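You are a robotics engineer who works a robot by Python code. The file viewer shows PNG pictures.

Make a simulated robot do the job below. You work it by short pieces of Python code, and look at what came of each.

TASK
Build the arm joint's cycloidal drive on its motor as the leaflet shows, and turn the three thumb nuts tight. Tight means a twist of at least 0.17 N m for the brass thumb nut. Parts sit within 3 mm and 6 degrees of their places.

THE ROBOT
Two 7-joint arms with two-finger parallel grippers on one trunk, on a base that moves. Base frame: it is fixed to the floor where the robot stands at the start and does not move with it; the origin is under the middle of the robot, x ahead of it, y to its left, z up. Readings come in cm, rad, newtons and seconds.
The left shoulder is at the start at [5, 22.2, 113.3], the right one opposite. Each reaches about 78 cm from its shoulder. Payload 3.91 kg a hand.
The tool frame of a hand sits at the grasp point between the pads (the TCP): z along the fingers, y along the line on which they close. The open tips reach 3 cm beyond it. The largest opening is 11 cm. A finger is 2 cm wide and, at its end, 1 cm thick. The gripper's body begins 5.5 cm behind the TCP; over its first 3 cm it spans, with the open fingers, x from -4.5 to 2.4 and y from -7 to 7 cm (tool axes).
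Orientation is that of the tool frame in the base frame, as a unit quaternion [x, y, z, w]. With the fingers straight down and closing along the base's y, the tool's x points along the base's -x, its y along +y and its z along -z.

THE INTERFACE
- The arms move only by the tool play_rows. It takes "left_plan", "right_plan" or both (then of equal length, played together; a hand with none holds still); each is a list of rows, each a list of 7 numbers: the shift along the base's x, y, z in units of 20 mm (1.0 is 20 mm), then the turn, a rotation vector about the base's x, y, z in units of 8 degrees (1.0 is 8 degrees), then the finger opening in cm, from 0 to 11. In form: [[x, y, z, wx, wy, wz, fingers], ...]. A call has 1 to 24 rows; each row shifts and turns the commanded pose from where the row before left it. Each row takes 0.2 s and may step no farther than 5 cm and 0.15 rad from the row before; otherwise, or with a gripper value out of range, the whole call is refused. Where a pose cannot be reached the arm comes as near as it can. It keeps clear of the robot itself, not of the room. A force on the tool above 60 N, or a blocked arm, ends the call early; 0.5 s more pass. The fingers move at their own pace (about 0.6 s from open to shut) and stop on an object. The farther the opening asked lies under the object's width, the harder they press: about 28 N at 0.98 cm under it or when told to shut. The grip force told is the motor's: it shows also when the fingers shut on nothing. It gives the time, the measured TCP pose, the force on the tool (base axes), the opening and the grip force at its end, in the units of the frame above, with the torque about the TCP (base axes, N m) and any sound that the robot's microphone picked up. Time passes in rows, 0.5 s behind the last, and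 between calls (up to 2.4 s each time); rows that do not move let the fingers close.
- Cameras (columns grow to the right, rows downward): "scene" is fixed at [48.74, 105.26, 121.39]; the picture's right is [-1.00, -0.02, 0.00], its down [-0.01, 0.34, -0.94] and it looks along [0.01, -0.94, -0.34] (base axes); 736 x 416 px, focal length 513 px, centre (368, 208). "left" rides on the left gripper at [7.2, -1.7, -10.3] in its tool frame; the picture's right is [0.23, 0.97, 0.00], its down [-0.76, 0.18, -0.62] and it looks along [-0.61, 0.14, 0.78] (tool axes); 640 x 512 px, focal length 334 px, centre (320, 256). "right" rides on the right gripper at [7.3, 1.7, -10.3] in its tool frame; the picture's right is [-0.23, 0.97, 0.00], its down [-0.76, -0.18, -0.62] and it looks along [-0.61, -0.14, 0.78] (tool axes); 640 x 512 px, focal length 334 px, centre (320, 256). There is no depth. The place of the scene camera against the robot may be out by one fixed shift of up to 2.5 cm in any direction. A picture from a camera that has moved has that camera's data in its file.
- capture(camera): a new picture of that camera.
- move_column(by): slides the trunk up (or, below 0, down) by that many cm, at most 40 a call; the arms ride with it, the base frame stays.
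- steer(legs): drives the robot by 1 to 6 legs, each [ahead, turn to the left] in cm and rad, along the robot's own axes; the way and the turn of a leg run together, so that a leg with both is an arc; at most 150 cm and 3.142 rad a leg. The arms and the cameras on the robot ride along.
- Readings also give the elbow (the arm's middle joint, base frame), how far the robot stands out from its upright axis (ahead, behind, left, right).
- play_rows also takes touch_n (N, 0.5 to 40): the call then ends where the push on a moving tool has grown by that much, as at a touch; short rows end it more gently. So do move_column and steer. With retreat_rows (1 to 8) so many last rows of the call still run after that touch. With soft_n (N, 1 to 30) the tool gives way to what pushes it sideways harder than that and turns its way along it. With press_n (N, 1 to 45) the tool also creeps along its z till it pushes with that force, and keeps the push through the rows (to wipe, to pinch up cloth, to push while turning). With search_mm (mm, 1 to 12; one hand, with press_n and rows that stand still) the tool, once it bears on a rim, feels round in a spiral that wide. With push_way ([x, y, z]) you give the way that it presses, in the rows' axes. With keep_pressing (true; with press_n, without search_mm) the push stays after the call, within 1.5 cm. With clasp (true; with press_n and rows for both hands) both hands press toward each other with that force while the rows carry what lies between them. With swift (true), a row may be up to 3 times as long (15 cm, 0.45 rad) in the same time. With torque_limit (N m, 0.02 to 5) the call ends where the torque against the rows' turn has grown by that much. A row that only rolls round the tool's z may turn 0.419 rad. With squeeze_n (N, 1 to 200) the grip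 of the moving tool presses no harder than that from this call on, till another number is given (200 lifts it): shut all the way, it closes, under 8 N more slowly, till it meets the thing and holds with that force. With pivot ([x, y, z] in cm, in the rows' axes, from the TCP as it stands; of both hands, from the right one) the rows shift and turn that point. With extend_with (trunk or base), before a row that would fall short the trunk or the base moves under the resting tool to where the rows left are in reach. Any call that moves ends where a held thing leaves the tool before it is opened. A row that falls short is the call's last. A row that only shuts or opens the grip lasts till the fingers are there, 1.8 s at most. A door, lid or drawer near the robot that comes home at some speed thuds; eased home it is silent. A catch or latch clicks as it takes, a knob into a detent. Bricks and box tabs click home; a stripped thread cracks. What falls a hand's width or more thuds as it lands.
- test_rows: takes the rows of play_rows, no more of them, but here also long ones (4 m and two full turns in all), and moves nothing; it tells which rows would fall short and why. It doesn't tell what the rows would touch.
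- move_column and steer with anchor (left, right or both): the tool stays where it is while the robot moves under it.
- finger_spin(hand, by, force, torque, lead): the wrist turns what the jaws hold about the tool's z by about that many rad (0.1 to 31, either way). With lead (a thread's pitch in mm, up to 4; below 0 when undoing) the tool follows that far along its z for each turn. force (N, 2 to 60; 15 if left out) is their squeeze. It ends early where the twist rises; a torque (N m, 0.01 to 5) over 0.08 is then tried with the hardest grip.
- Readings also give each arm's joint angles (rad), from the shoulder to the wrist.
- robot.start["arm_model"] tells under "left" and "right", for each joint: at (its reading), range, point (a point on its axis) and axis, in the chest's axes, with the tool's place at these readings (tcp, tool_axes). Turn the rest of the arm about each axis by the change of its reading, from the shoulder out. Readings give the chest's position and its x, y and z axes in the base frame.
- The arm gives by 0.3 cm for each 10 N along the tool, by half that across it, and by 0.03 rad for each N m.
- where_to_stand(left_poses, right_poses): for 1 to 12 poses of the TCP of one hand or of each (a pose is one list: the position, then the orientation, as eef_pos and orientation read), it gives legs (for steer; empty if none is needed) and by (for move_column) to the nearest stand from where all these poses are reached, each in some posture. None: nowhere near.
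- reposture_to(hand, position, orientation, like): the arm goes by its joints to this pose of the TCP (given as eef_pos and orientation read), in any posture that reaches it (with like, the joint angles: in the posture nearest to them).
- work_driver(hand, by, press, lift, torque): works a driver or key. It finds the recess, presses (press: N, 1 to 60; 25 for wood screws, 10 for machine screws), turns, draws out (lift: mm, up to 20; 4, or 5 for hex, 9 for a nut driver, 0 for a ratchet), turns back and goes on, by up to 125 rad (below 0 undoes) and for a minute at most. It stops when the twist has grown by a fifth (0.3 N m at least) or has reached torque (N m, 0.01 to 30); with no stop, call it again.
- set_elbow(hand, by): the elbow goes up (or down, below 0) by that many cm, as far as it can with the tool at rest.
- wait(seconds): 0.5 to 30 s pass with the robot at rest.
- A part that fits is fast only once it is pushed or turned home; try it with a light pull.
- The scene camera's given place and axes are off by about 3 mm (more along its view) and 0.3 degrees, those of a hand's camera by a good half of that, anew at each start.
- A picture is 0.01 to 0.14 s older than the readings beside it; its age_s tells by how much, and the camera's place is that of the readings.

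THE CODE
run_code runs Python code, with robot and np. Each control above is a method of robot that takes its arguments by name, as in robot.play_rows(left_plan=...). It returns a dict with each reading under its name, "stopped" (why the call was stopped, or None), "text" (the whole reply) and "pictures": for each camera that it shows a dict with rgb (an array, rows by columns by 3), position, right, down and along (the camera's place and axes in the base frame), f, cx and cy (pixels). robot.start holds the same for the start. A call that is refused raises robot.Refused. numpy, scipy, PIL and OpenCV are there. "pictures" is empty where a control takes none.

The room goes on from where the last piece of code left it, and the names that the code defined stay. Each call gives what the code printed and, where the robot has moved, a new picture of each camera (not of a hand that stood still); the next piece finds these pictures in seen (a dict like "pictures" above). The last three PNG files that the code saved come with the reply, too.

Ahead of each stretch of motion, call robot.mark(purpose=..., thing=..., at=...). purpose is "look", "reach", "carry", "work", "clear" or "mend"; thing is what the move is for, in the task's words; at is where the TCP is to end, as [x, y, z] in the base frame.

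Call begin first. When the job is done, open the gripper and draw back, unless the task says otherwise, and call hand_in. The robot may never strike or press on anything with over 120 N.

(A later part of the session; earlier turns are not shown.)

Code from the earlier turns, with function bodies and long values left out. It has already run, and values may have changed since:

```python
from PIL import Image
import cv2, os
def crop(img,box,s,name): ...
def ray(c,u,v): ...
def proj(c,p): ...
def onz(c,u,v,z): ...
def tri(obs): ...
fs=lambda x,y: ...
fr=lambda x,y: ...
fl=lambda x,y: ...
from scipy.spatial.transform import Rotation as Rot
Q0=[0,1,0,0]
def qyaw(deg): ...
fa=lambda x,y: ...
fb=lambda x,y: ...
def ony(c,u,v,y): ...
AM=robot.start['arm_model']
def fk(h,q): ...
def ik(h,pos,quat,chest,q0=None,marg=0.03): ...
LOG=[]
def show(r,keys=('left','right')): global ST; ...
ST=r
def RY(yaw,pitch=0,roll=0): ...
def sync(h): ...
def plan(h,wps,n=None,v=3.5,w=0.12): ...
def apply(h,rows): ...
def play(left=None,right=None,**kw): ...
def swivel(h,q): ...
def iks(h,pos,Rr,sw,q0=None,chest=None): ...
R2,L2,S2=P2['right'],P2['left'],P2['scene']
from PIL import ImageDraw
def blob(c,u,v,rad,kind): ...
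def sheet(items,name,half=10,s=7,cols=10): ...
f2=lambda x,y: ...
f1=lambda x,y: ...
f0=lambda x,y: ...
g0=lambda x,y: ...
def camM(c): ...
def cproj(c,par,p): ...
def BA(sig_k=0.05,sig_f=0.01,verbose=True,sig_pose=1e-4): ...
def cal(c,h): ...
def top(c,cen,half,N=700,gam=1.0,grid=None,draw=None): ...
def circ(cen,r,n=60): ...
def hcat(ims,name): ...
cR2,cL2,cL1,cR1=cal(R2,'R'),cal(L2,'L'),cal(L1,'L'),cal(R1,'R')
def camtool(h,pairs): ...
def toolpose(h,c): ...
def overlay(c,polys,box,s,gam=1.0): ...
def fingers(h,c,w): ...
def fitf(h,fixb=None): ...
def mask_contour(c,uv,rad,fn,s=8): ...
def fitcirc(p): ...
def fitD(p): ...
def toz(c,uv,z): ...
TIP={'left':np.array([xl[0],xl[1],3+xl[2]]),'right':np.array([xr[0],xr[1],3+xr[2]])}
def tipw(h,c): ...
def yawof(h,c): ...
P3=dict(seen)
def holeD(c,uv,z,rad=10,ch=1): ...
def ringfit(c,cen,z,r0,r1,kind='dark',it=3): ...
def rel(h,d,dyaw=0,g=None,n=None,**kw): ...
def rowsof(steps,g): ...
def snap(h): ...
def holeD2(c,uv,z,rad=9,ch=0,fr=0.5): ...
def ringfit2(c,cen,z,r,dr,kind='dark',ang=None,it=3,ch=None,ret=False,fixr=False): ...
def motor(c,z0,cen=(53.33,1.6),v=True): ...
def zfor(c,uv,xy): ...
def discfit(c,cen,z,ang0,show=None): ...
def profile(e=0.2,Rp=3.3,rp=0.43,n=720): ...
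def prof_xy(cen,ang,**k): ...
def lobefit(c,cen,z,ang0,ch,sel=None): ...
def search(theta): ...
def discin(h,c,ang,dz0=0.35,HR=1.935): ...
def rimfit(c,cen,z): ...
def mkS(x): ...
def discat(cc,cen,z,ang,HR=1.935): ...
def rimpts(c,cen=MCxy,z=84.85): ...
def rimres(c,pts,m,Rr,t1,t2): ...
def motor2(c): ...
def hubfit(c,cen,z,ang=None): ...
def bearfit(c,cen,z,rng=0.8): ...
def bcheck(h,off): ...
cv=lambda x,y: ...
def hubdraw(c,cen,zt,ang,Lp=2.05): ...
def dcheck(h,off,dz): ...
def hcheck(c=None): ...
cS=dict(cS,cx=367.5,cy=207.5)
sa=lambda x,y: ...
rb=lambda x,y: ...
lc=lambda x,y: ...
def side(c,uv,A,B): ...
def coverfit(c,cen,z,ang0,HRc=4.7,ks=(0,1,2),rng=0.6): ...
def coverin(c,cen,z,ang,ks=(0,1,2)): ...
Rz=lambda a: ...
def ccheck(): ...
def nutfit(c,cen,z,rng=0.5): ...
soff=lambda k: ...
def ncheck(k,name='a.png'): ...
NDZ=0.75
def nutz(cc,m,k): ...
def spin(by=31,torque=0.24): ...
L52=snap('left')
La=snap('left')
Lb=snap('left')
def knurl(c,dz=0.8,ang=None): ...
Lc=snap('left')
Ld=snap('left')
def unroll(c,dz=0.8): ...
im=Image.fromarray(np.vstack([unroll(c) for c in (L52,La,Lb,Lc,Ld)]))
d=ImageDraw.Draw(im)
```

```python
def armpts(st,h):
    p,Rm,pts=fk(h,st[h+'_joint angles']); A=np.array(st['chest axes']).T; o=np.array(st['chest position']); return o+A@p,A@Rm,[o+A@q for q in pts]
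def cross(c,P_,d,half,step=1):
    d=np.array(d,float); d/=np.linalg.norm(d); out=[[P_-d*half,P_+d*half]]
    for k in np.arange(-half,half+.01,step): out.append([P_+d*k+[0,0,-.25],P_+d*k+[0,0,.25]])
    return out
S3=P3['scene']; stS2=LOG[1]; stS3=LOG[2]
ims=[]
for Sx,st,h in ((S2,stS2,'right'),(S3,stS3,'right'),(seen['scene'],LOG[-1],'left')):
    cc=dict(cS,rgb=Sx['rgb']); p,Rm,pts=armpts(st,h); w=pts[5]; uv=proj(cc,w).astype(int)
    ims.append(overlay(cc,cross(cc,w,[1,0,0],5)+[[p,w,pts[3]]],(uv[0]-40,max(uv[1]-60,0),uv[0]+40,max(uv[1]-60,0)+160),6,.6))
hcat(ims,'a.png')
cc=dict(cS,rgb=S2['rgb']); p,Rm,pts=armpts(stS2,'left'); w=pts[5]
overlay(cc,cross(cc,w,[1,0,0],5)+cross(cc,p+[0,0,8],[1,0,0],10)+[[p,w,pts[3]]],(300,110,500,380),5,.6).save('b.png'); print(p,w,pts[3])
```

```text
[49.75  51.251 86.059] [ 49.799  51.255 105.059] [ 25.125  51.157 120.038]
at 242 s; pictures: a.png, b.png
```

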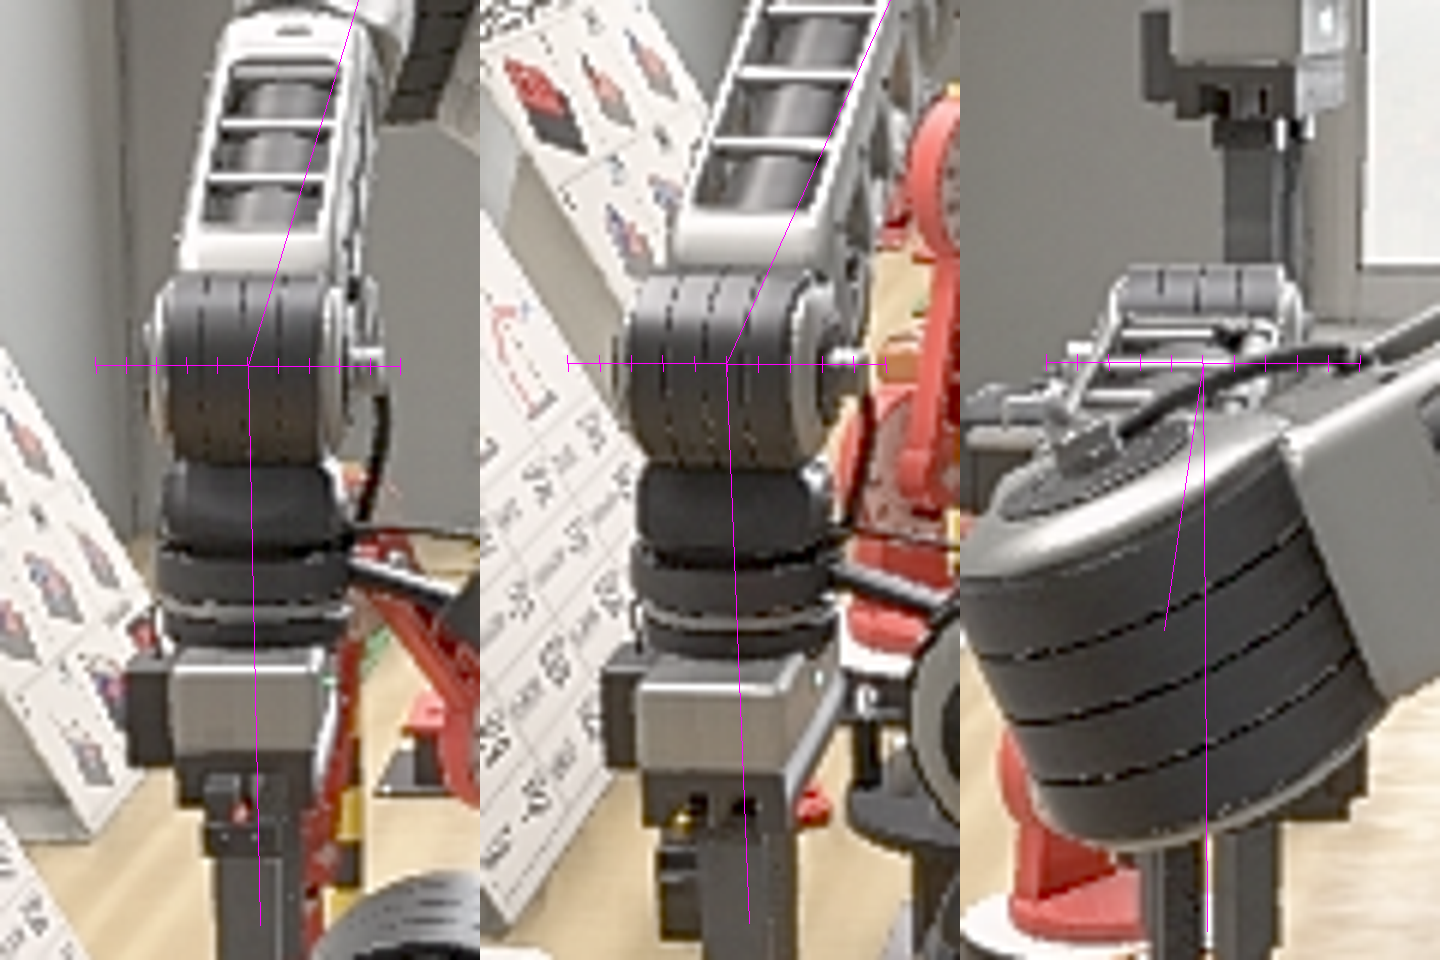

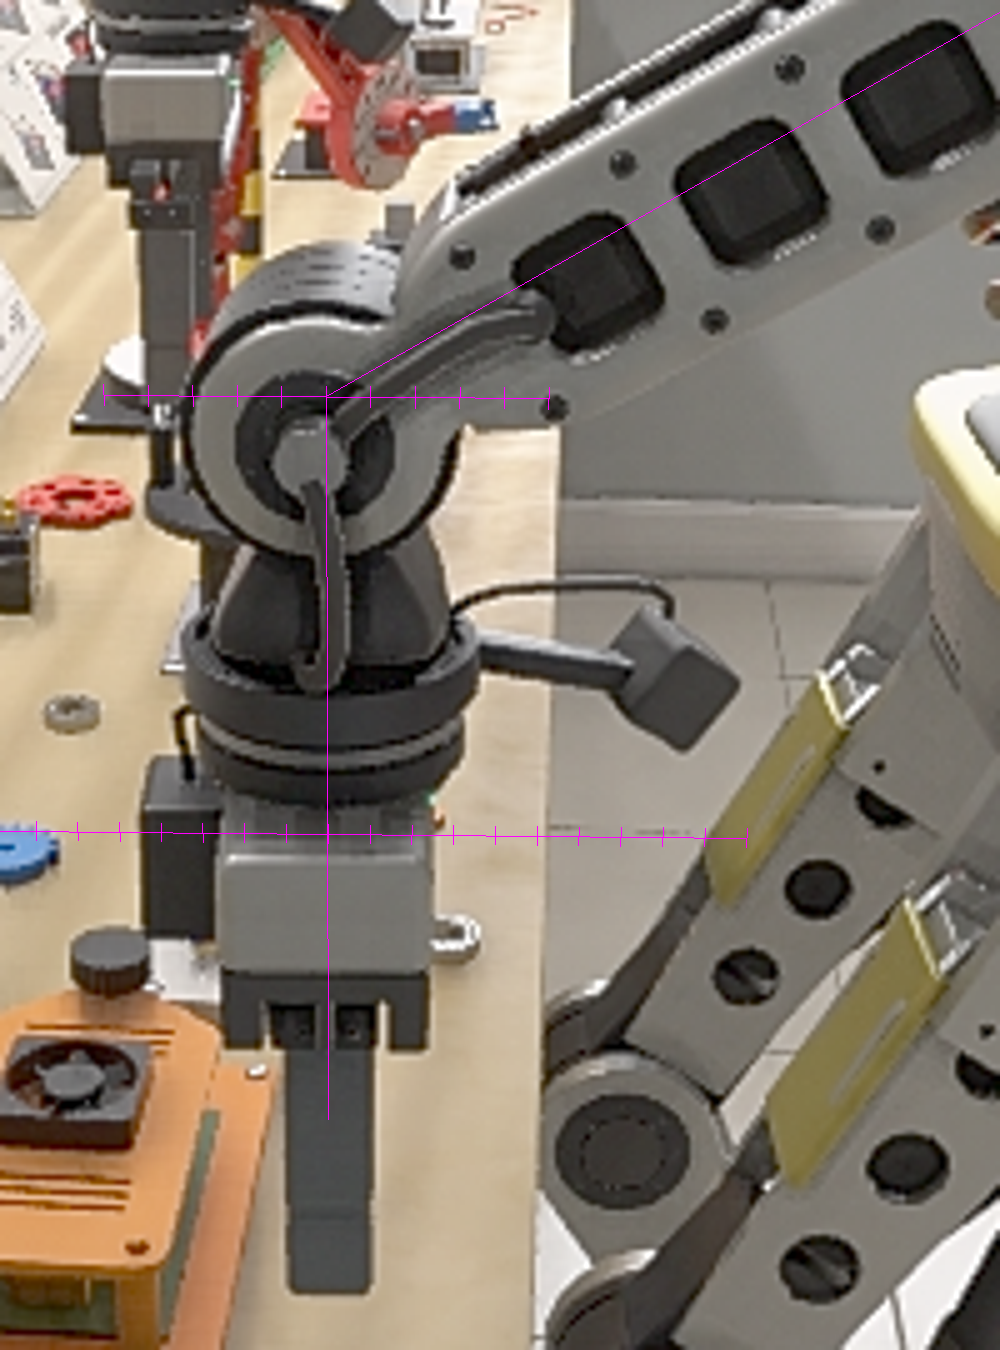

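```python
def panel(A,B,T):
    u=(B-A); u[2]=0; Lu=np.linalg.norm(u); u/=Lu; v=T-A; v=v-(v@u)*u; Lv=np.linalg.norm(v); v/=Lv; n=np.cross(u,v); n*=np.sign(n[2]); return dict(A=A,u=u,v=v,n=n,Lu=Lu,Lv=Lv)
PN=[panel(np.array([75.95,9.28,78.1]),np.array([81.95,50.75,78.1]),np.array([90.5,7.2,104.35])),panel(np.array([71.8,-0.43,78.1]),np.array([68.72,-42.5,78.1]),np.array([86.75,-1.53,104.25]))]
WALL=(np.array([97.23,-15.8,0]),np.array([-0.9972,0.075,0]))
def dpanel(pn,Q):
    d=Q-pn['A']; a=d@pn['u'];b=d@pn['v'];c=d@pn['n']
    e=np.c_[np.maximum(-a,a-pn['Lu']),np.maximum(-b,b-pn['Lv']),np.maximum(c,-c-0.35)]; return np.linalg.norm(np.maximum(e,0),axis=1)+np.minimum(e.max(1),0)
def boxp(lo,hi,s=0.5):
    g=[np.linspace(a,b,max(2,int((b-a)/s)+1)) for a,b in zip(lo,hi)]; G=np.stack(np.meshgrid(*g,indexing='ij'),-1).reshape(-1,3)
    return G[(np.isclose(G,lo)|np.isclose(G,hi)).any(1)]
def cylp(r,z0,z1,s=0.5):
    t=np.linspace(0,2*np.pi,int(2*np.pi*r/s)+1); return np.vstack([np.c_[r*np.cos(t),r*np.sin(t),np.full(len(t),z)] for z in np.linspace(z0,z1,int((z1-z0)/s)+2)])
HAND={'rail':boxp([-2.4,-7,-10.6],[2.4,7,-5.5]),'box':boxp([-4.5,-3.2,-10.6],[-2.4,3.2,-6]),'cam':boxp([6.6,-3.4,-13],[9.6,-0.4,-9.6]),'ft':cylp(3.35,-16,-10.6),'fing':boxp([-1,-3.7,-5.5],[1,3.7,3])}
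FORE=boxp([2.5,-2.8,-2.9],[20,2.8,2.9]); WR=cylp(3.05,-3.35,3.35); CAB=np.array([[x,4.2-max(x-3,0)*.3,0] for x in np.arange(-1,6.1,.5)])
def parts(q,chest,hd=0):
    p,Rm,pts=fk('left',q); A=Rz(hd).as_matrix(); p=A@p+chest; Rm=A@Rm; pts=[A@x+chest for x in pts]
    out={k:v@Rm.T+p for k,v in HAND.items()}; w=pts[5]; f=pts[4]-w; f/=np.linalg.norm(f); ax=np.cross(-Rm[:,2],-f); ax/=np.linalg.norm(ax); up=np.cross(f,ax)
    M=np.c_[f,ax,up]; out['fore']=FORE@M.T+w; out['wrist']=WR@np.c_[f,up,ax].T+w; out['cable']=CAB@M.T+w
    return out,p,Rm,pts,np.degrees([np.arctan2(-f[1],-f[0]),np.arcsin(f[2])])
def clear(q,chest,hd=0):
    out,p,Rm,pts,fa=parts(q,chest,hd); res={}
    for k,Q in out.items():
        for nm,d in (('1',dpanel(PN[0],Q)),('2',dpanel(PN[1],Q)),('W',(Q-WALL[0])@WALL[1])): res[k+nm]=round(float(d.min()),2)
    return dict(sorted(res.items(),key=lambda kv:kv[1])[:4]),fa
def ikb(pos,Rr,sw,chest,hd,q0=(1.1,0.6,-1.4,1.0,1.3,-1.3,0.8)):
    Ai=Rz(-hd); return iks('left',Ai.apply(np.array(pos)-chest),Ai*Rr,sw,q0=q0,chest=np.zeros(3))
print([ (round(swivel('left',r_['left_joint angles']),0)) for r_ in LOG[3::6]])
for chest,hd in [((22,0,123.9),-50),((22,0,119.2),-40),((22,0,123.9),-60),((20,-4,119.2),-50),((19,-8,119.2),-50),((27,-10,119.2),-25),((33,0,119.2),0),((30,-2,119.2),-15)]:
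    chest=np.array(chest,float); print(chest,hd,'shoulder',chest+Rz(hd).apply([5,22.2,0]))
    for sw in (-15,5):
        for pos,yw in (([91.7,2.6,81.5],-18),([92.3,1.6,87],-18),([92.5,0.8,96],-18)):
            q,e,_,_=ikb(pos,RY(yw),sw,chest,hd); print('  ',sw,pos[2],'err',e,'q4',round(q[3],2),*clear(q,chest,hd))
```

```text
[np.float64(26.0), np.float64(-12.0), np.float64(-3.0), np.float64(-3.0), np.float64(-14.0), np.float64(2.0), np.float64(13.0), np.float64(-7.0), np.float64(2.0), np.float64(-25.0)]
[ 22.    0.  123.9] -50 shoulder [ 42.22  10.44 123.9 ]
   -15 81.5 err 0.0 q4 0.82 {'fore1': -0.14, 'cable1': -0.03, 'wrist1': 1.5, 'boxW': 1.76} [-33.231  16.968]
   -15 87 err 0.0 q4 0.95 {'fore1': 0.44, 'boxW': 1.09, 'cam2': 1.8, 'wristW': 1.84} [-37.198  10.412]
   -15 96 err 0.0 q4 1.1 {'boxW': 0.83, 'rail1': 1.18, 'rail2': 1.26, 'wristW': 1.5} [-41.863   0.529]
   5 81.5 err 0.0 q4 0.82 {'fore1': -0.16, 'cable1': 0.03, 'wrist1': 1.61, 'boxW': 1.76} [-35.473  24.777]
   5 87 err 0.0 q4 0.95 {'fore1': 0.48, 'boxW': 1.09, 'cam2': 1.8, 'wristW': 1.8} [-39.437  19.416]
   5 96 err 0.0 q4 1.1 {'boxW': 0.83, 'rail1': 1.18, 'rail2': 1.26, 'wristW': 1.48} [-43.617  11.005]
[ 22.    0.  119.2] -40 shoulder [ 40.1    13.792 119.2  ]
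   -15 81.5 err 0.0 q4 0.74 {'fore1': -0.17, 'cable1': 0.03, 'wrist1': 1.53, 'boxW': 1.76} [-33.729  12.727]
   -15 87 err 0.0 q4 0.83 {'fore1': 0.43, 'boxW': 1.09, 'cam2': 1.8, 'wrist1': 1.82} [-36.66    6.622]
   -15 96 err 0.0 q4 0.93 {'boxW': 0.83, 'rail1': 1.18, 'rail2': 1.26, 'wristW': 1.53} [-40.077  -2.766]
   5 81.5 err 0.0 q4 0.74 {'fore1': -0.17, 'cable1': 0.07, 'wrist1': 1.6, 'boxW': 1.76} [-35.311  19.926]
   5 87 err 0.0 q4 0.83 {'fore1': 0.48, 'boxW': 1.09, 'cam2': 1.8, 'wristW': 1.83} [-38.13   14.655]
   5 96 err 0.0 q4 0.93 {'boxW': 0.83, 'rail1': 1.18, 'rail2': 1.26, 'wristW': 1.52} [-41.097   6.247]
[ 22.    0.  123.9] -60 shoulder [ 43.726   6.77  123.9  ]
   -15 81.5 err 0.0 q4 0.98 {'fore1': -0.16, 'cable1': 0.04, 'wrist1': 1.53, 'boxW': 1.76} [-33.739  15.807]
   -15 87 err 0.0 q4 1.1 {'fore1': 0.43, 'boxW': 1.09, 'cam2': 1.8, 'wristW': 1.84} [-37.425   9.366]
   -15 96 err 0.0 q4 1.24 {'boxW': 0.83, 'rail1': 1.18, 'rail2': 1.26, 'wristW': 1.5} [-41.868  -0.392]
   5 81.5 err 0.0 q4 0.98 {'fore1': -0.17, 'cable1': 0.03, 'wrist1': 1.67, 'boxW': 1.76} [-36.743  24.928]
   5 87 err 0.0 q4 1.1 {'fore1': 0.46, 'boxW': 1.09, 'wristW': 1.79, 'cam2': 1.8} [-40.258  19.588]
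   5 96 err 0.0 q4 1.24 {'boxW': 0.83, 'rail1': 1.18, 'rail2': 1.26, 'wristW': 1.48} [-43.943  11.224]
[ 20.   -4.  119.2] -50 shoulder [ 40.22   6.44 119.2 ]
   -15 81.5 err 0.0 q4 0.86 {'fore1': -0.15, 'cable1': -0.11, 'wrist1': 1.31, 'boxW': 1.76} [-29.014  11.867]
   -15 87 err 0.0 q4 0.95 {'fore1': 0.8, 'boxW': 1.09, 'wrist1': 1.63, 'cam2': 1.8} [-32.088   5.778]
   -15 96 err 0.0 q4 1.05 {'boxW': 0.83, 'rail1': 1.18, 'rail2': 1.26, 'wristW': 1.62} [-35.576  -3.556]
   5 81.5 err 0.0 q4 0.86 {'fore1': -0.15, 'cable1': -0.09, 'wrist1': 1.42, 'boxW': 1.76} [-30.995  20.089]
   5 87 err 0.0 q4 0.95 {'fore1': 0.79, 'boxW': 1.09, 'wrist1': 1.7, 'cam2': 1.8} [-33.875  14.846]
   5 96 err 0.0 q4 1.05 {'boxW': 0.83, 'rail1': 1.18, 'rail2': 1.26, 'wristW': 1.6} [-36.739   6.481]
[ 19.   -8.  119.2] -50 shoulder [ 39.22   2.44 119.2 ]
   -15 81.5 err 0.0 q4 0.78 {'cable1': -0.09, 'fore1': 0.27, 'wrist1': 0.99, 'boxW': 1.76} [-22.272  12.472]
   -15 87 err 0.0 q4 0.88 {'boxW': 1.09, 'fore1': 1.31, 'wrist1': 1.51, 'cam2': 1.8} [-25.791   6.265]
   -15 96 err 0.0 q4 0.99 {'boxW': 0.83, 'rail1': 1.18, 'rail2': 1.26, 'wristW': 1.78} [-29.561  -3.167]
   5 81.5 err 0.0 q4 0.78 {'cable1': -0.07, 'fore1': 0.18, 'wrist1': 1.06, 'boxW': 1.76} [-23.968  19.976]
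   5 87 err 0.0 q4 0.88 {'boxW': 1.09, 'fore1': 1.29, 'wrist1': 1.52, 'cam2': 1.8} [-27.392  14.737]
   5 96 err 0.0 q4 0.99 {'boxW': 0.83, 'rail1': 1.18, 'rail2': 1.26, 'wristW': 1.75} [-30.653   6.367]
[ 27.  -10.  119.2] -25 shoulder [ 40.914   8.007 119.2  ]
   -15 81.5 err 0.0 q4 0.91 {'fore1': -0.17, 'cable1': 0.02, 'wrist1': 1.47, 'boxW': 1.76} [-32.159  11.522]
   -15 87 err 0.0 q4 0.99 {'fore1': 0.54, 'boxW': 1.09, 'wrist1': 1.75, 'cam2': 1.8} [-35.052   5.483]
   -15 96 err 0.0 q4 1.08 {'boxW': 0.83, 'rail1': 1.18, 'rail2': 1.26, 'wristW': 1.57} [-38.422  -3.804]
   5 81.5 err 0.0 q4 0.91 {'fore1': -0.16, 'cable1': 0.0, 'wrist1': 1.55, 'boxW': 1.76} [-34.316  20.151]
   5 87 err 0.0 q4 0.99 {'fore1': 0.59, 'boxW': 1.09, 'cam2': 1.8, 'wrist1': 1.84} [-36.958  14.91 ]
   5 96 err 0.0 q4 1.08 {'boxW': 0.83, 'rail1': 1.18, 'rail2': 1.26, 'wristW': 1.54} [-39.632   6.554]
[ 33.    0.  119.2] 0 shoulder [ 38.   22.2 119.2]
   -15 81.5 err 1.08 q4 0.14 {'cable1': -0.05, 'wrist1': 0.01, 'fore1': 0.2, 'ft1': 2.15} [-24.26   17.868]
   -15 87 err 0.64 q4 0.14 {'wrist1': 1.16, 'fore1': 1.48, 'boxW': 1.65, 'wrist2': 1.67} [-24.878  12.459]
   -15 96 err 0.01 q4 0.14 {'boxW': 0.84, 'rail1': 1.17, 'rail2': 1.25, 'wristW': 1.93} [-25.454   3.712]
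   5 81.5 err 1.08 q4 0.14 {'cable1': -0.07, 'wrist1': 0.01, 'fore1': 0.19, 'ft1': 2.15} [-24.224  19.115]
   5 87 err 0.64 q4 0.14 {'wrist1': 1.15, 'fore1': 1.5, 'boxW': 1.65, 'wrist2': 1.68} [-24.831  13.703]
   5 96 err 0.01 q4 0.14 {'boxW': 0.84, 'rail1': 1.17, 'rail2': 1.25, 'wristW': 1.93} [-25.391   4.943]
[ 30.   -2.  119.2] -15 shoulder [ 40.575  18.149 119.2  ]
   -15 81.5 err 0.0 q4 0.67 {'fore1': -0.17, 'cable1': -0.17, 'wrist1': 1.66, 'boxW': 1.76} [-36.324  13.286]
   -15 87 err 0.0 q4 0.76 {'fore1': 0.22, 'boxW': 1.09, 'cam2': 1.8, 'wristW': 1.81} [-39.218   7.158]
   -15 96 err 0.0 q4 0.86 {'boxW': 0.83, 'rail1': 1.18, 'rail2': 1.26, 'wristW': 1.5} [-42.638  -2.273]
   5 81.5 err 0.0 q4 0.67 {'fore1': -0.13, 'cable1': -0.13, 'wrist1': 1.71, 'boxW': 1.76} [-37.673  19.815]
   5 87 err 0.0 q4 0.76 {'fore1': 0.26, 'boxW': 1.09, 'wristW': 1.79, 'cam2': 1.8} [-40.505  14.53 ]
   5 96 err 0.0 q4 0.86 {'boxW': 0.83, 'rail1': 1.18, 'rail2': 1.26, 'wristW': 1.49} [-43.571   6.099]
at 242 s; pictures: none, as the robot has not moved
```

```python
from scipy.optimize import minimize
def RL(yaw,roll,pitch=0): return Rz(yaw)*Rot.from_euler('x',roll,degrees=True)*Rot.from_euler('y',pitch,degrees=True)*Rot.from_quat(Q0)
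def poseL(tip,yaw,roll,pitch=0): Rr=RL(yaw,roll,pitch); return np.array(tip)-Rr.apply([0,0,3.]),Rr
NUT3=np.array([91.5,2.6])
print(onz(cR1,370.5,277.5,79.15))
for chest,hd in [((22,0,119.2),-40),((22,0,123.9),-45),((28,-1,119.2),-20)]:
    chest=np.array(chest,float); print(chest,hd)
    for yw in (-12,-20):
        for roll in (4,6,8):
            q,e,_,_=ikb(*poseL([*NUT3,78.55],yw,roll),-10,chest,hd); print('  ',yw,roll,'err',e,'q4',round(q[3],2),*clear(q,chest,hd))
```

```text
[91.513  2.598 79.15 ]
[ 22.    0.  119.2] -40
   -12 4 err 0.0 q4 0.76 {'fore1': 0.22, 'cable1': 0.42, 'cam2': 1.24, 'wrist2': 1.47} [-36.559  14.388]
   -12 6 err 0.0 q4 0.76 {'cam2': 0.7, 'fore1': 0.72, 'fore2': 0.93, 'wrist2': 1.05} [-37.227  14.487]
   -12 8 err 0.0 q4 0.75 {'cam2': 0.22, 'fore2': 0.33, 'wrist2': 0.88, 'fore1': 1.27} [-37.828  14.624]
   -20 4 err 0.0 q4 0.78 {'fore1': 0.16, 'cable1': 0.43, 'wrist2': 1.35, 'fore2': 1.59} [-37.194  14.271]
   -20 6 err 0.0 q4 0.79 {'fore1': 0.72, 'wrist2': 0.82, 'fore2': 0.86, 'cable1': 1.11} [-38.183  14.311]
   -20 8 err 0.0 q4 0.79 {'fore2': 0.22, 'wrist2': 0.49, 'fore1': 1.23, 'cam2': 1.4} [-39.112  14.389]
[ 22.    0.  123.9] -45
   -12 4 err 0.0 q4 0.72 {'fore1': 0.56, 'cable1': 0.66, 'cam2': 1.24, 'wrist2': 1.45} [-34.343  19.438]
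   -12 6 err 0.0 q4 0.71 {'cam2': 0.7, 'fore2': 0.8, 'wrist2': 1.05, 'fore1': 1.08} [-35.069  19.533]
   -12 8 err 0.0 q4 0.7 {'fore2': 0.08, 'cam2': 0.22, 'wrist2': 0.91, 'fore1': 1.64} [-35.715  19.672]
   -20 4 err 0.0 q4 0.74 {'fore1': 0.5, 'cable1': 0.6, 'wrist2': 1.34, 'fore2': 1.49} [-35.01   19.312]
   -20 6 err 0.0 q4 0.75 {'fore2': 0.72, 'wrist2': 0.83, 'fore1': 1.06, 'cable1': 1.34} [-36.071  19.346]
   -20 8 err 0.0 q4 0.75 {'fore2': 0.1, 'wrist2': 0.52, 'cam2': 1.4, 'fore1': 1.59} [-37.06   19.421]
[ 28.   -1.  119.2] -20
   -12 4 err 0.0 q4 0.64 {'fore1': 0.13, 'cable1': 0.35, 'cam2': 1.24, 'wrist2': 1.47} [-37.609  15.037]
   -12 6 err 0.0 q4 0.63 {'fore1': 0.65, 'cam2': 0.7, 'fore2': 0.95, 'wrist2': 1.04} [-37.98   15.187]
   -12 8 err 0.0 q4 0.61 {'cam2': 0.22, 'fore2': 0.33, 'wrist2': 0.87, 'fore1': 1.24} [-38.254  15.382]
   -20 4 err 0.0 q4 0.67 {'fore1': 0.05, 'cable1': 0.35, 'wrist2': 1.36, 'fore2': 1.63} [-38.408  14.891]
   -20 6 err 0.0 q4 0.67 {'fore1': 0.63, 'wrist2': 0.83, 'fore2': 0.88, 'cable1': 1.05} [-39.199  14.965]
   -20 8 err 0.0 q4 0.66 {'fore2': 0.25, 'wrist2': 0.47, 'fore1': 1.16, 'cam2': 1.4} [-39.917  15.08 ]
at 242 s; pictures: none, as the robot has not moved
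```

```python
import inspect
from PIL import Image
c=snap('scene'); Image.fromarray(c['rgb']).resize((1472,832),Image.LANCZOS).save('a.png')
c=snap('left'); Image.fromarray(c['rgb']).save('b.png')
c=snap('right'); Image.fromarray(c['rgb']).save('c.png')
print(TIP)
```

```text
{'left': array([-0.018, -0.087,  2.96 ]), 'right': array([-0.012,  0.003,  3.123])}
at 242 s; pictures: a.png, b.png, c.png
```

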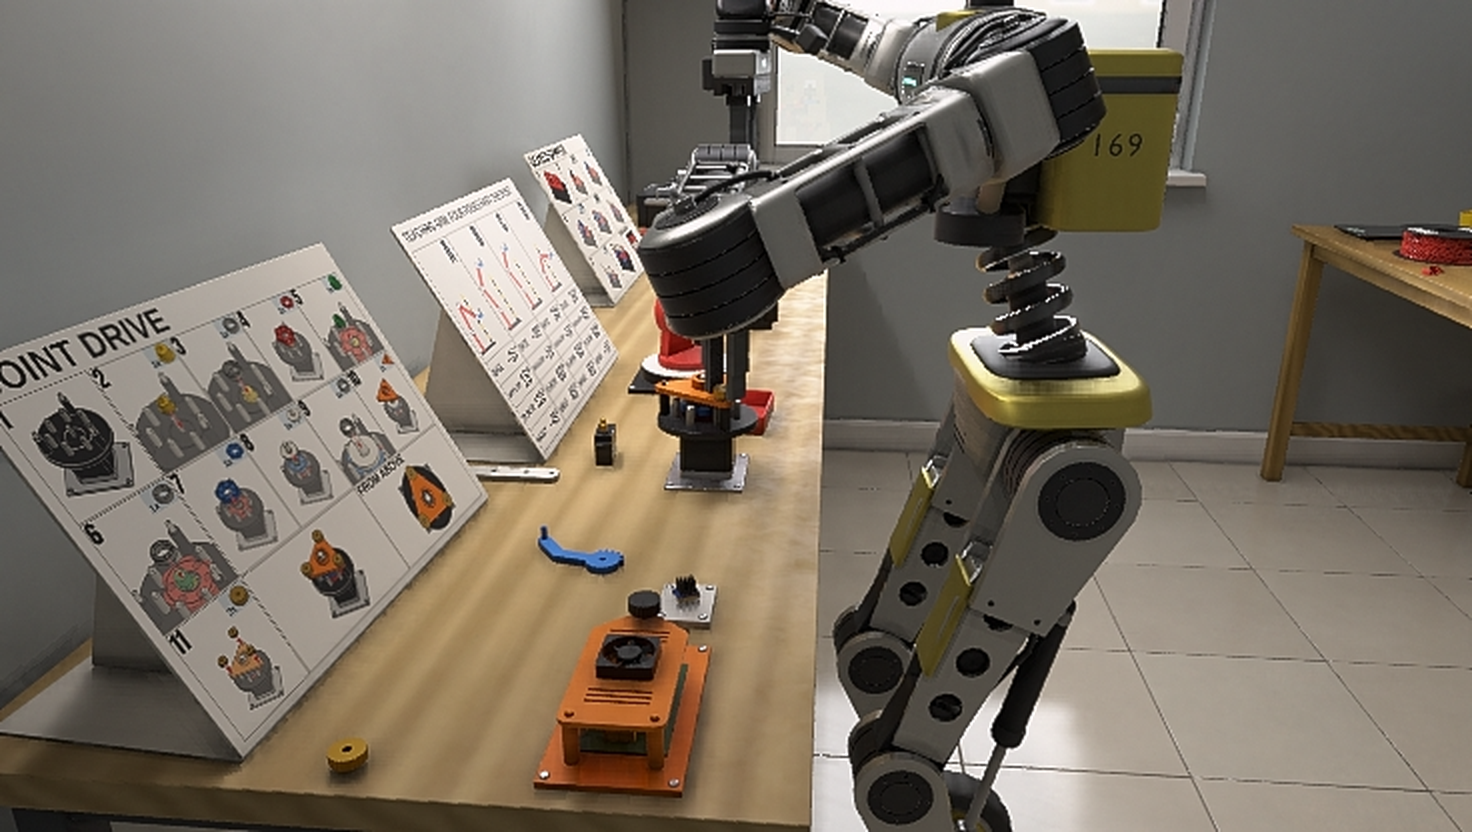

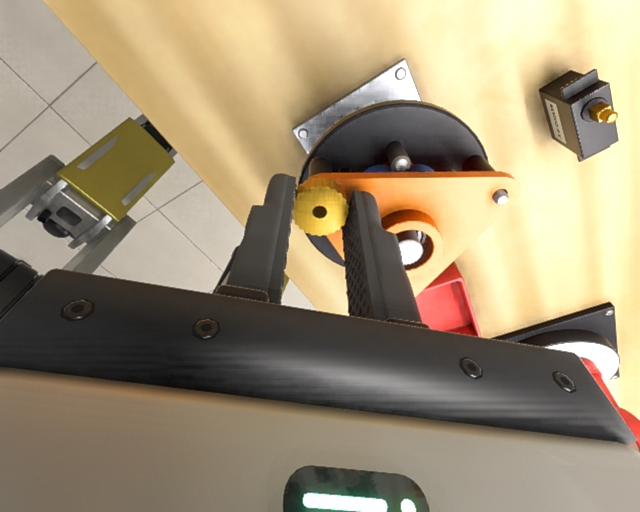

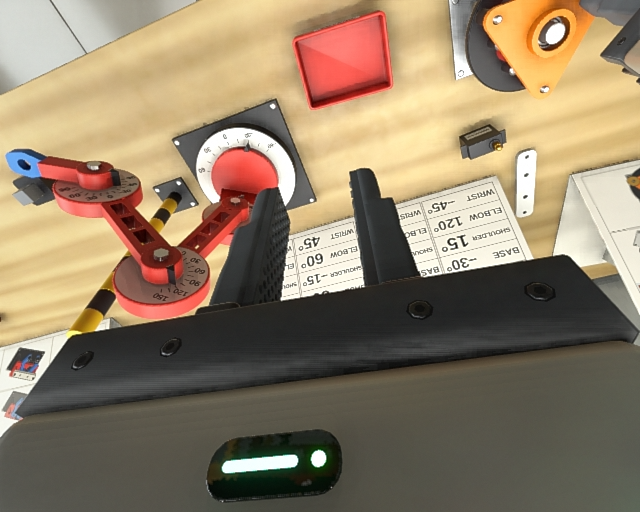

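```python
ch=np.array(ST['chest position'])
for hd in (-10,-15,-20,-25):
    for nm,pos,yaw in (('nut2',(74.9,50.85,81.5),0),('nut2y20',(74.9,50.85,81.5),20),('k1',(50.7,-2.3,91.7),0),('k1-140',(50.7,-2.3,91.7),-140),('k2',(58.0,1.3,91.7),0)):
        q,e,el,sw=ikb(pos,RY(yaw),-10,ch,hd)
        w=np.array(pos)+[0,0,0]
        p,Rm,pts=fk('left',q)
        print(hd,nm,np.round(q,2),e,sw,'sh-wrist',round(np.linalg.norm(pts[5]-pts[1]),1))
print(AM['left']['range'])
r=robot.where_to_stand(left_poses=[[74.9,50.85,81.5,*RY(0).as_quat()],[50.7,-2.3,91.7,*RY(0).as_quat()]]); print(r['text'])
```

```text
-10 nut2 [ 0.82  1.   -0.86  0.69  1.29 -1.31 -0.23] 0.0 -10.0 sh-wrist 56.4
-10 nut2y20 [ 0.82  1.   -0.86  0.69  1.29 -1.31  0.12] 0.0 -10.0 sh-wrist 56.4
-10 k1 [ 1.26  0.38 -1.61  2.13  1.25 -1.59  1.93] 0.0 -10.0 sh-wrist 32.0
-10 k1-140 [ 1.26  0.38 -1.61  2.13  1.25 -1.59 -0.52] 0.0 -10.0 sh-wrist 31.9
-10 k2 [ 1.24  0.54 -1.51  2.01  1.27 -1.59  1.63] 0.0 -10.0 sh-wrist 34.8
-15 nut2 [ 0.58  1.11 -0.6   0.8   1.27 -1.32 -0.21] 0.0 -10.0 sh-wrist 55.5
-15 nut2y20 [ 0.58  1.11 -0.6   0.8   1.27 -1.32  0.14] 0.0 -10.0 sh-wrist 55.5
-15 k1 [ 1.25  0.47 -1.6   2.2   1.24 -1.6   1.99] 0.0 -10.0 sh-wrist 30.2
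-15 k1-140 [ 1.25  0.47 -1.6   2.2   1.24 -1.6  -0.45] 0.0 -10.0 sh-wrist 30.2
-15 k2 [ 1.21  0.65 -1.49  2.09  1.26 -1.59  1.68] 0.0 -10.0 sh-wrist 32.9
-20 nut2 [ 0.25  1.17 -0.26  0.87  1.26 -1.33 -0.21] 0.0 -10.0 sh-wrist 54.8
-20 nut2y20 [ 0.25  1.17 -0.26  0.87  1.26 -1.33  0.14] 0.0 -10.0 sh-wrist 54.8
-20 k1 [ 1.23  0.56 -1.59  2.27  1.22 -1.6   2.05] 0.0 -10.0 sh-wrist 28.5
-20 k1-140 [ 1.23  0.56 -1.59  2.27  1.22 -1.6  -0.39] 0.0 -10.0 sh-wrist 28.5
-20 k2 [ 1.17  0.76 -1.45  2.17  1.24 -1.6   1.73] 0.0 -10.0 sh-wrist 31.0
-25 nut2 [-0.11  1.18  0.12  0.92  1.26 -1.33 -0.22] 0.0 -10.0 sh-wrist 54.3
-25 nut2y20 [-0.11  1.18  0.12  0.92  1.26 -1.33  0.13] 0.0 -10.0 sh-wrist 54.3
-25 k1 [ 1.2   0.66 -1.57  2.33  1.2  -1.61  2.11] 0.0 -10.0 sh-wrist 26.7
-25 k1-140 [ 1.2   0.66 -1.57  2.34  1.2  -1.61 -0.33] 0.0 -10.0 sh-wrist 26.7
-25 k2 [ 1.11  0.88 -1.4   2.24  1.23 -1.6   1.77] 0.0 -10.0 sh-wrist 29.1
[[-1.15192, 2.96706], [-0.40143, 2.56563], [-2.56563, 2.56563], [0.03491, 2.51327], [-2.86234, 2.86234], [-2.00713, 2.00713], [-3.00197, 3.00197]]
legs: [[0.0, 0.785], [10.61, 0.0], [0.0, -0.785]]
by: -30.0
at 242 s; pictures: scene
```

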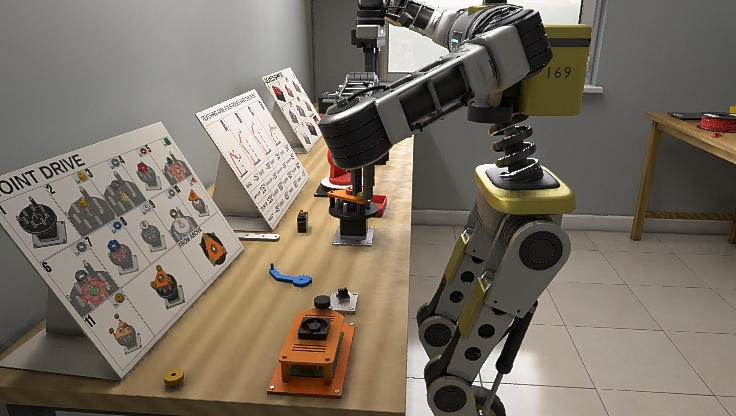

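```python
robot.mark(purpose='clear',thing='first brass thumb nut',at=[51.45,5.9,96.0])
sync('left'); 
r=play(left=[[0,0,0,0,0,0,3.2],[0,0,0.4,0,0,0,3.2],[0,0,1.0,0,0,0,3.2],[0,0,0.75,0,0,0,3.6]])
c=snap('left'); Image.fromarray(c['rgb']).save('b.png')
```

```text
t 243.6 stopped: None
left [51.38, 5.94, 95.97] rot [   0.027   -0.255 -139.143] F [-0.4, -0.4, -0.4] M [0.0, 0.01, 0.01] w 3.64 gf 0.2 el [52.38, 34.3, 110.02] q [1.208, 0.487, -1.396, 2.217, 1.316, -1.758, -0.752]
["left joints allow a turn about the tool's z of: [2.269, -3.84]"]
at 244 s; pictures: scene, left, b.png
```

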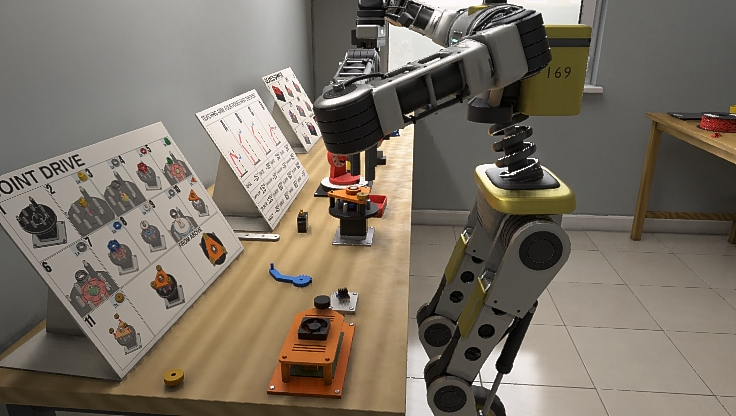

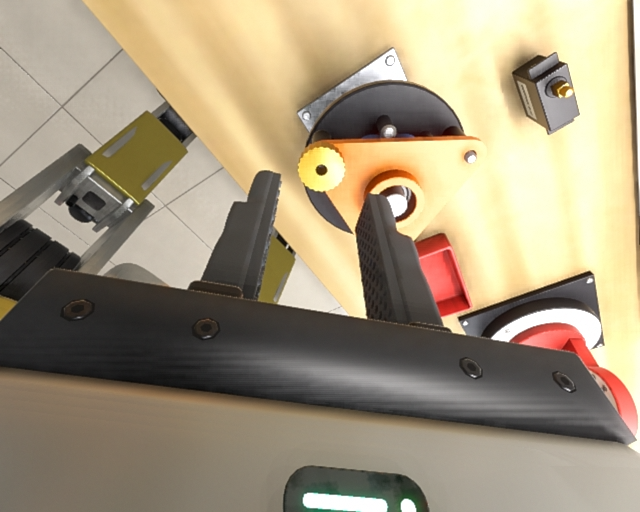

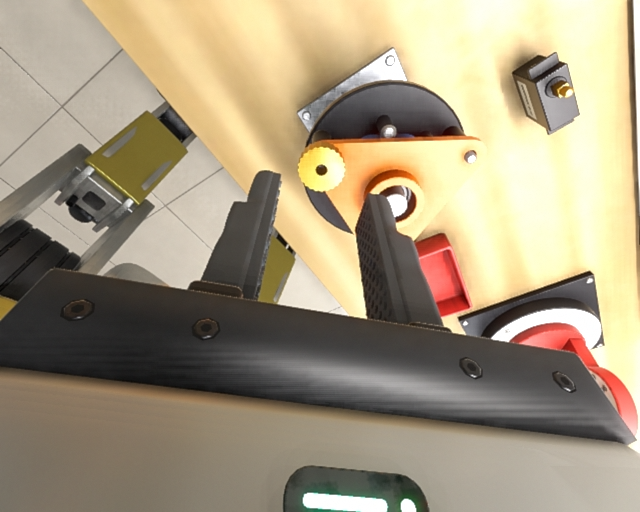

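```python
robot.mark(purpose='reach',thing='second brass thumb nut',at=[74.9,50.85,81.5])
r=robot.steer(legs=[[0,-0.262]]); show(r); print(r['robot x, y, heading'],r['chest position'],r['chest axes'],r['trunk travel left (down, up)'])
sync('left'); sync('right')
rows=plan('left',[((60,22,96),RY(-70),4.0),((72.5,46,90),RY(-8),4.2),((74.8,50.85,83.6),RY(0),4.2)],n=24,w=0.135)
print(np.round([np.linalg.norm(x[:3])*2 for x in rows],1),np.round([np.radians(np.linalg.norm(x[3:6])*8) for x in rows],3))
t=robot.test_rows(left_plan=rows); print(t['text'])
print(PN[0])
```

```text
t 245.0 stopped: None
left [51.93, -1.85, 95.92] rot [  -0.076   -0.335 -154.346] F [-0.1, 0.8, 0.1] M [-0.01, -0.01, -0.01] w 3.64 gf 0.2 el [60.53, 25.42, 110.39] q [1.208, 0.487, -1.396, 2.217, 1.318, -1.758, -0.752]
right [44.23, -24.76, 111.76] rot [  0.025  -0.112 -25.294] F [-0.2, 1.0, 0.4] M [0.0, 0.0, -0.01] w 3.07 gf 0.1 el [31.1, -49.85, 126.24] q [1.96, 0.988, -1.489, 2.363, -1.131, 1.696, -1.552]
[21.98, 0.15, -0.261] [21.97, 0.14, 119.29] [[0.9656, -0.2602, 0.0], [0.2602, 0.9656, -0.0002], [0.0001, 0.0002, 1.0]] [-43.6, 4.7]
[1.  1.7 1.8 1.9 2.  2.1 2.2 2.3 2.3 2.4 2.5 2.5 2.7 3.  3.3 3.5 3.5 3.5 3.4 3.1 2.8 3.1 3.5 1.4] [0.075 0.125 0.125 0.125 0.125 0.125 0.125 0.125 0.125 0.125 0.125 0.125 0.125 0.125 0.125 0.125 0.125 0.125 0.125 0.125 0.113 0.054 0.054 0.022]
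every row is in reach
{'A': array([75.95,  9.28, 78.1 ]), 'u': array([0.143, 0.99 , 0.   ]), 'v': array([ 0.484, -0.07 ,  0.873]), 'n': array([-0.864,  0.125,  0.489]), 'Lu': np.float64(41.901800677297864), 'Lv': np.float64(30.084726708486112)}
at 245 s; pictures: scene, right, left
```

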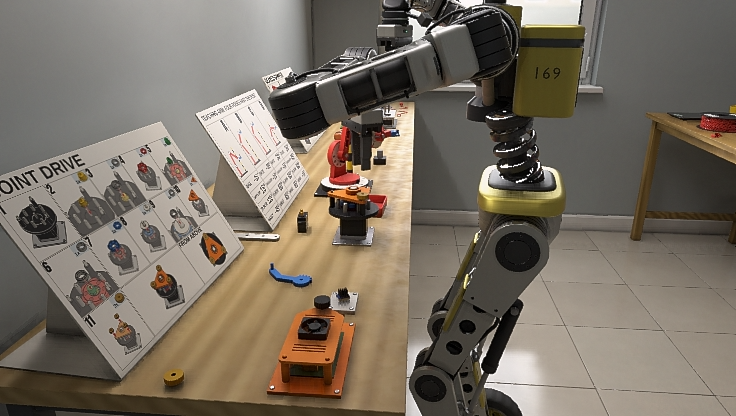

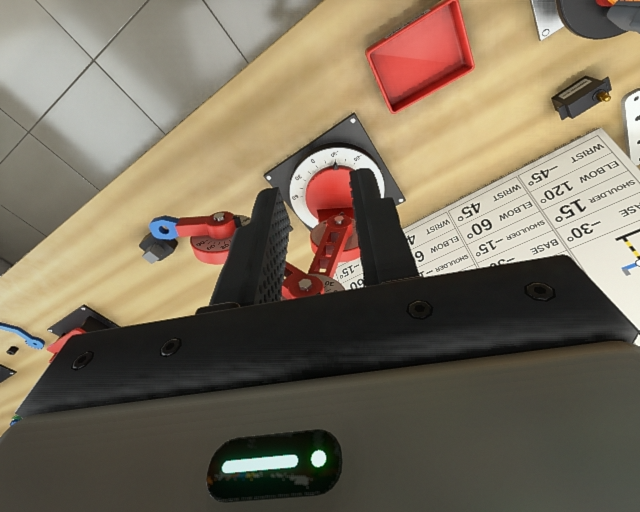

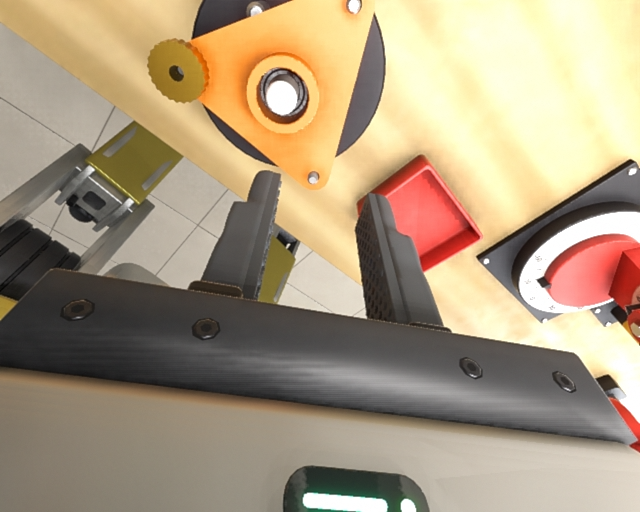

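```python
r=play(left=rows)
c=snap('left'); cc=cal(c,'L'); x=nutfit(cc,(74.9,50.85),79.25); tp=tipw('left',c); print(x,tp,yawof('left',c))
overlay(cc,[np.c_[circ(x,x[2]),np.full(60,79.25)],np.c_[circ(x,1.23),np.full(60,79.25)]],(200,80,440,280),4,.8).save('a.png')
```

```text
t 250.2 stopped: None
left [74.83, 50.9, 83.63] rot [-0.344  0.343 -0.116] F [-0.5, 0.6, 0.2] M [0.0, 0.04, 0.0] w 4.25 gf 0.0 el [48.45, 44.16, 112.59] q [0.897, 1.246, -1.237, 0.855, 1.628, -1.21, -0.176]
["left joints allow a turn about the tool's z of: [2.793, -3.142]"]
[ 75.087  50.734   0.315 144.   ] [74.729 50.775 80.668] [-0.479  0.388 -0.057]
at 250 s; pictures: scene, left, a.png
```

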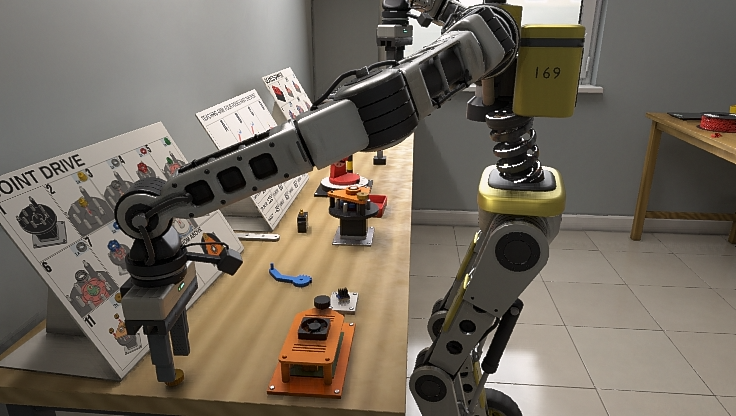

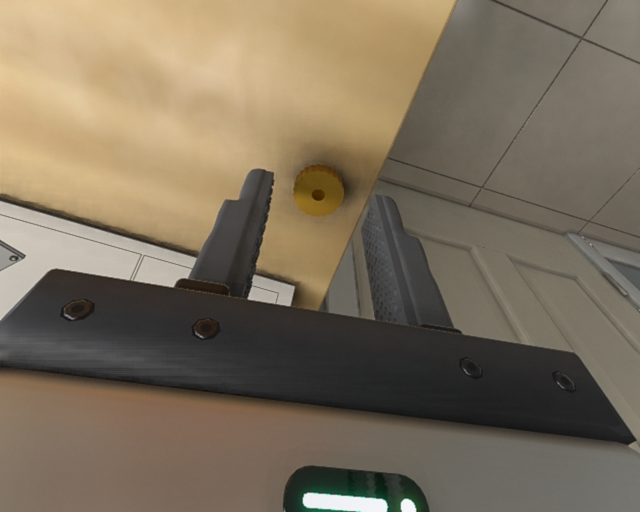

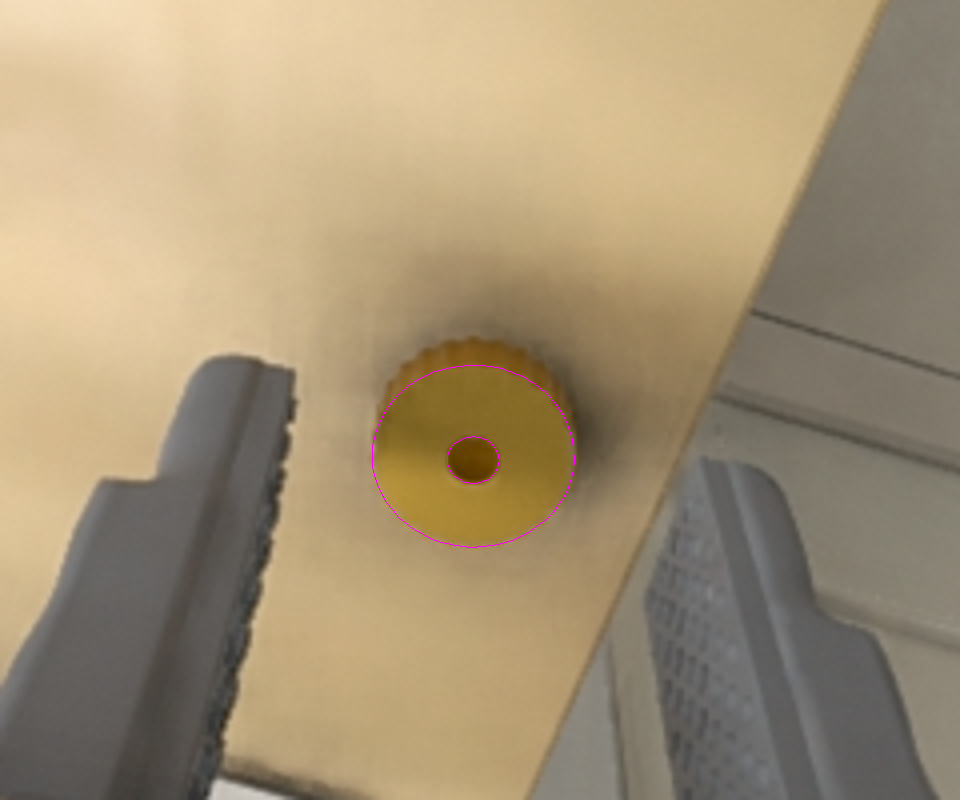

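```python
d=np.r_[x[:2]-tp[:2],78.5-tp[2]]; print(d)
r=play(left=rowsof([(d[0]*.6,d[1]*.6,d[2]*.4),(d[0]*.4,d[1]*.4,d[2]*.4),(0,0,d[2]*.2),(0,0,0)],4.0)+[[0]*6+[0.0]])
c=snap('left'); cc=cal(c,'L'); tp=tipw('left',c); x=nutfit(cc,tp,tp[2]+NDZ,0.5); print(x,tp,yawof('left',c))
p,Rm=toolpose('left',c); print('in tool',Rm.T@(np.r_[x[:2],tp[2]+NDZ]-p))
overlay(cc,[np.c_[circ(x,x[2]),np.full(60,tp[2]+NDZ)],np.c_[circ(x,1.23),np.full(60,tp[2]+NDZ)]],(200,110,440,310),4,.8).save('a.png')
```

```text
[ 0.358 -0.04  -2.168]
t 251.7 stopped: None
left [75.09, 50.77, 81.39] rot [0.115 0.229 0.229] F [0.2, -0.3, -1.0] M [0.02, 0.02, 0.02] w 2.4 gf 28.1 el [49.56, 43.46, 111.6] q [0.871, 1.18, -1.234, 0.766, 1.627, -1.173, -0.202]
["left joints allow a turn about the tool's z of: [2.793, -3.142]"]
[ 75.219  50.693   0.323 144.   ] [75.165 50.694 78.367] [0.07  0.278 0.28 ]
in tool [-0.068 -0.087  2.21 ]
at 252 s; pictures: scene, left, a.png
```

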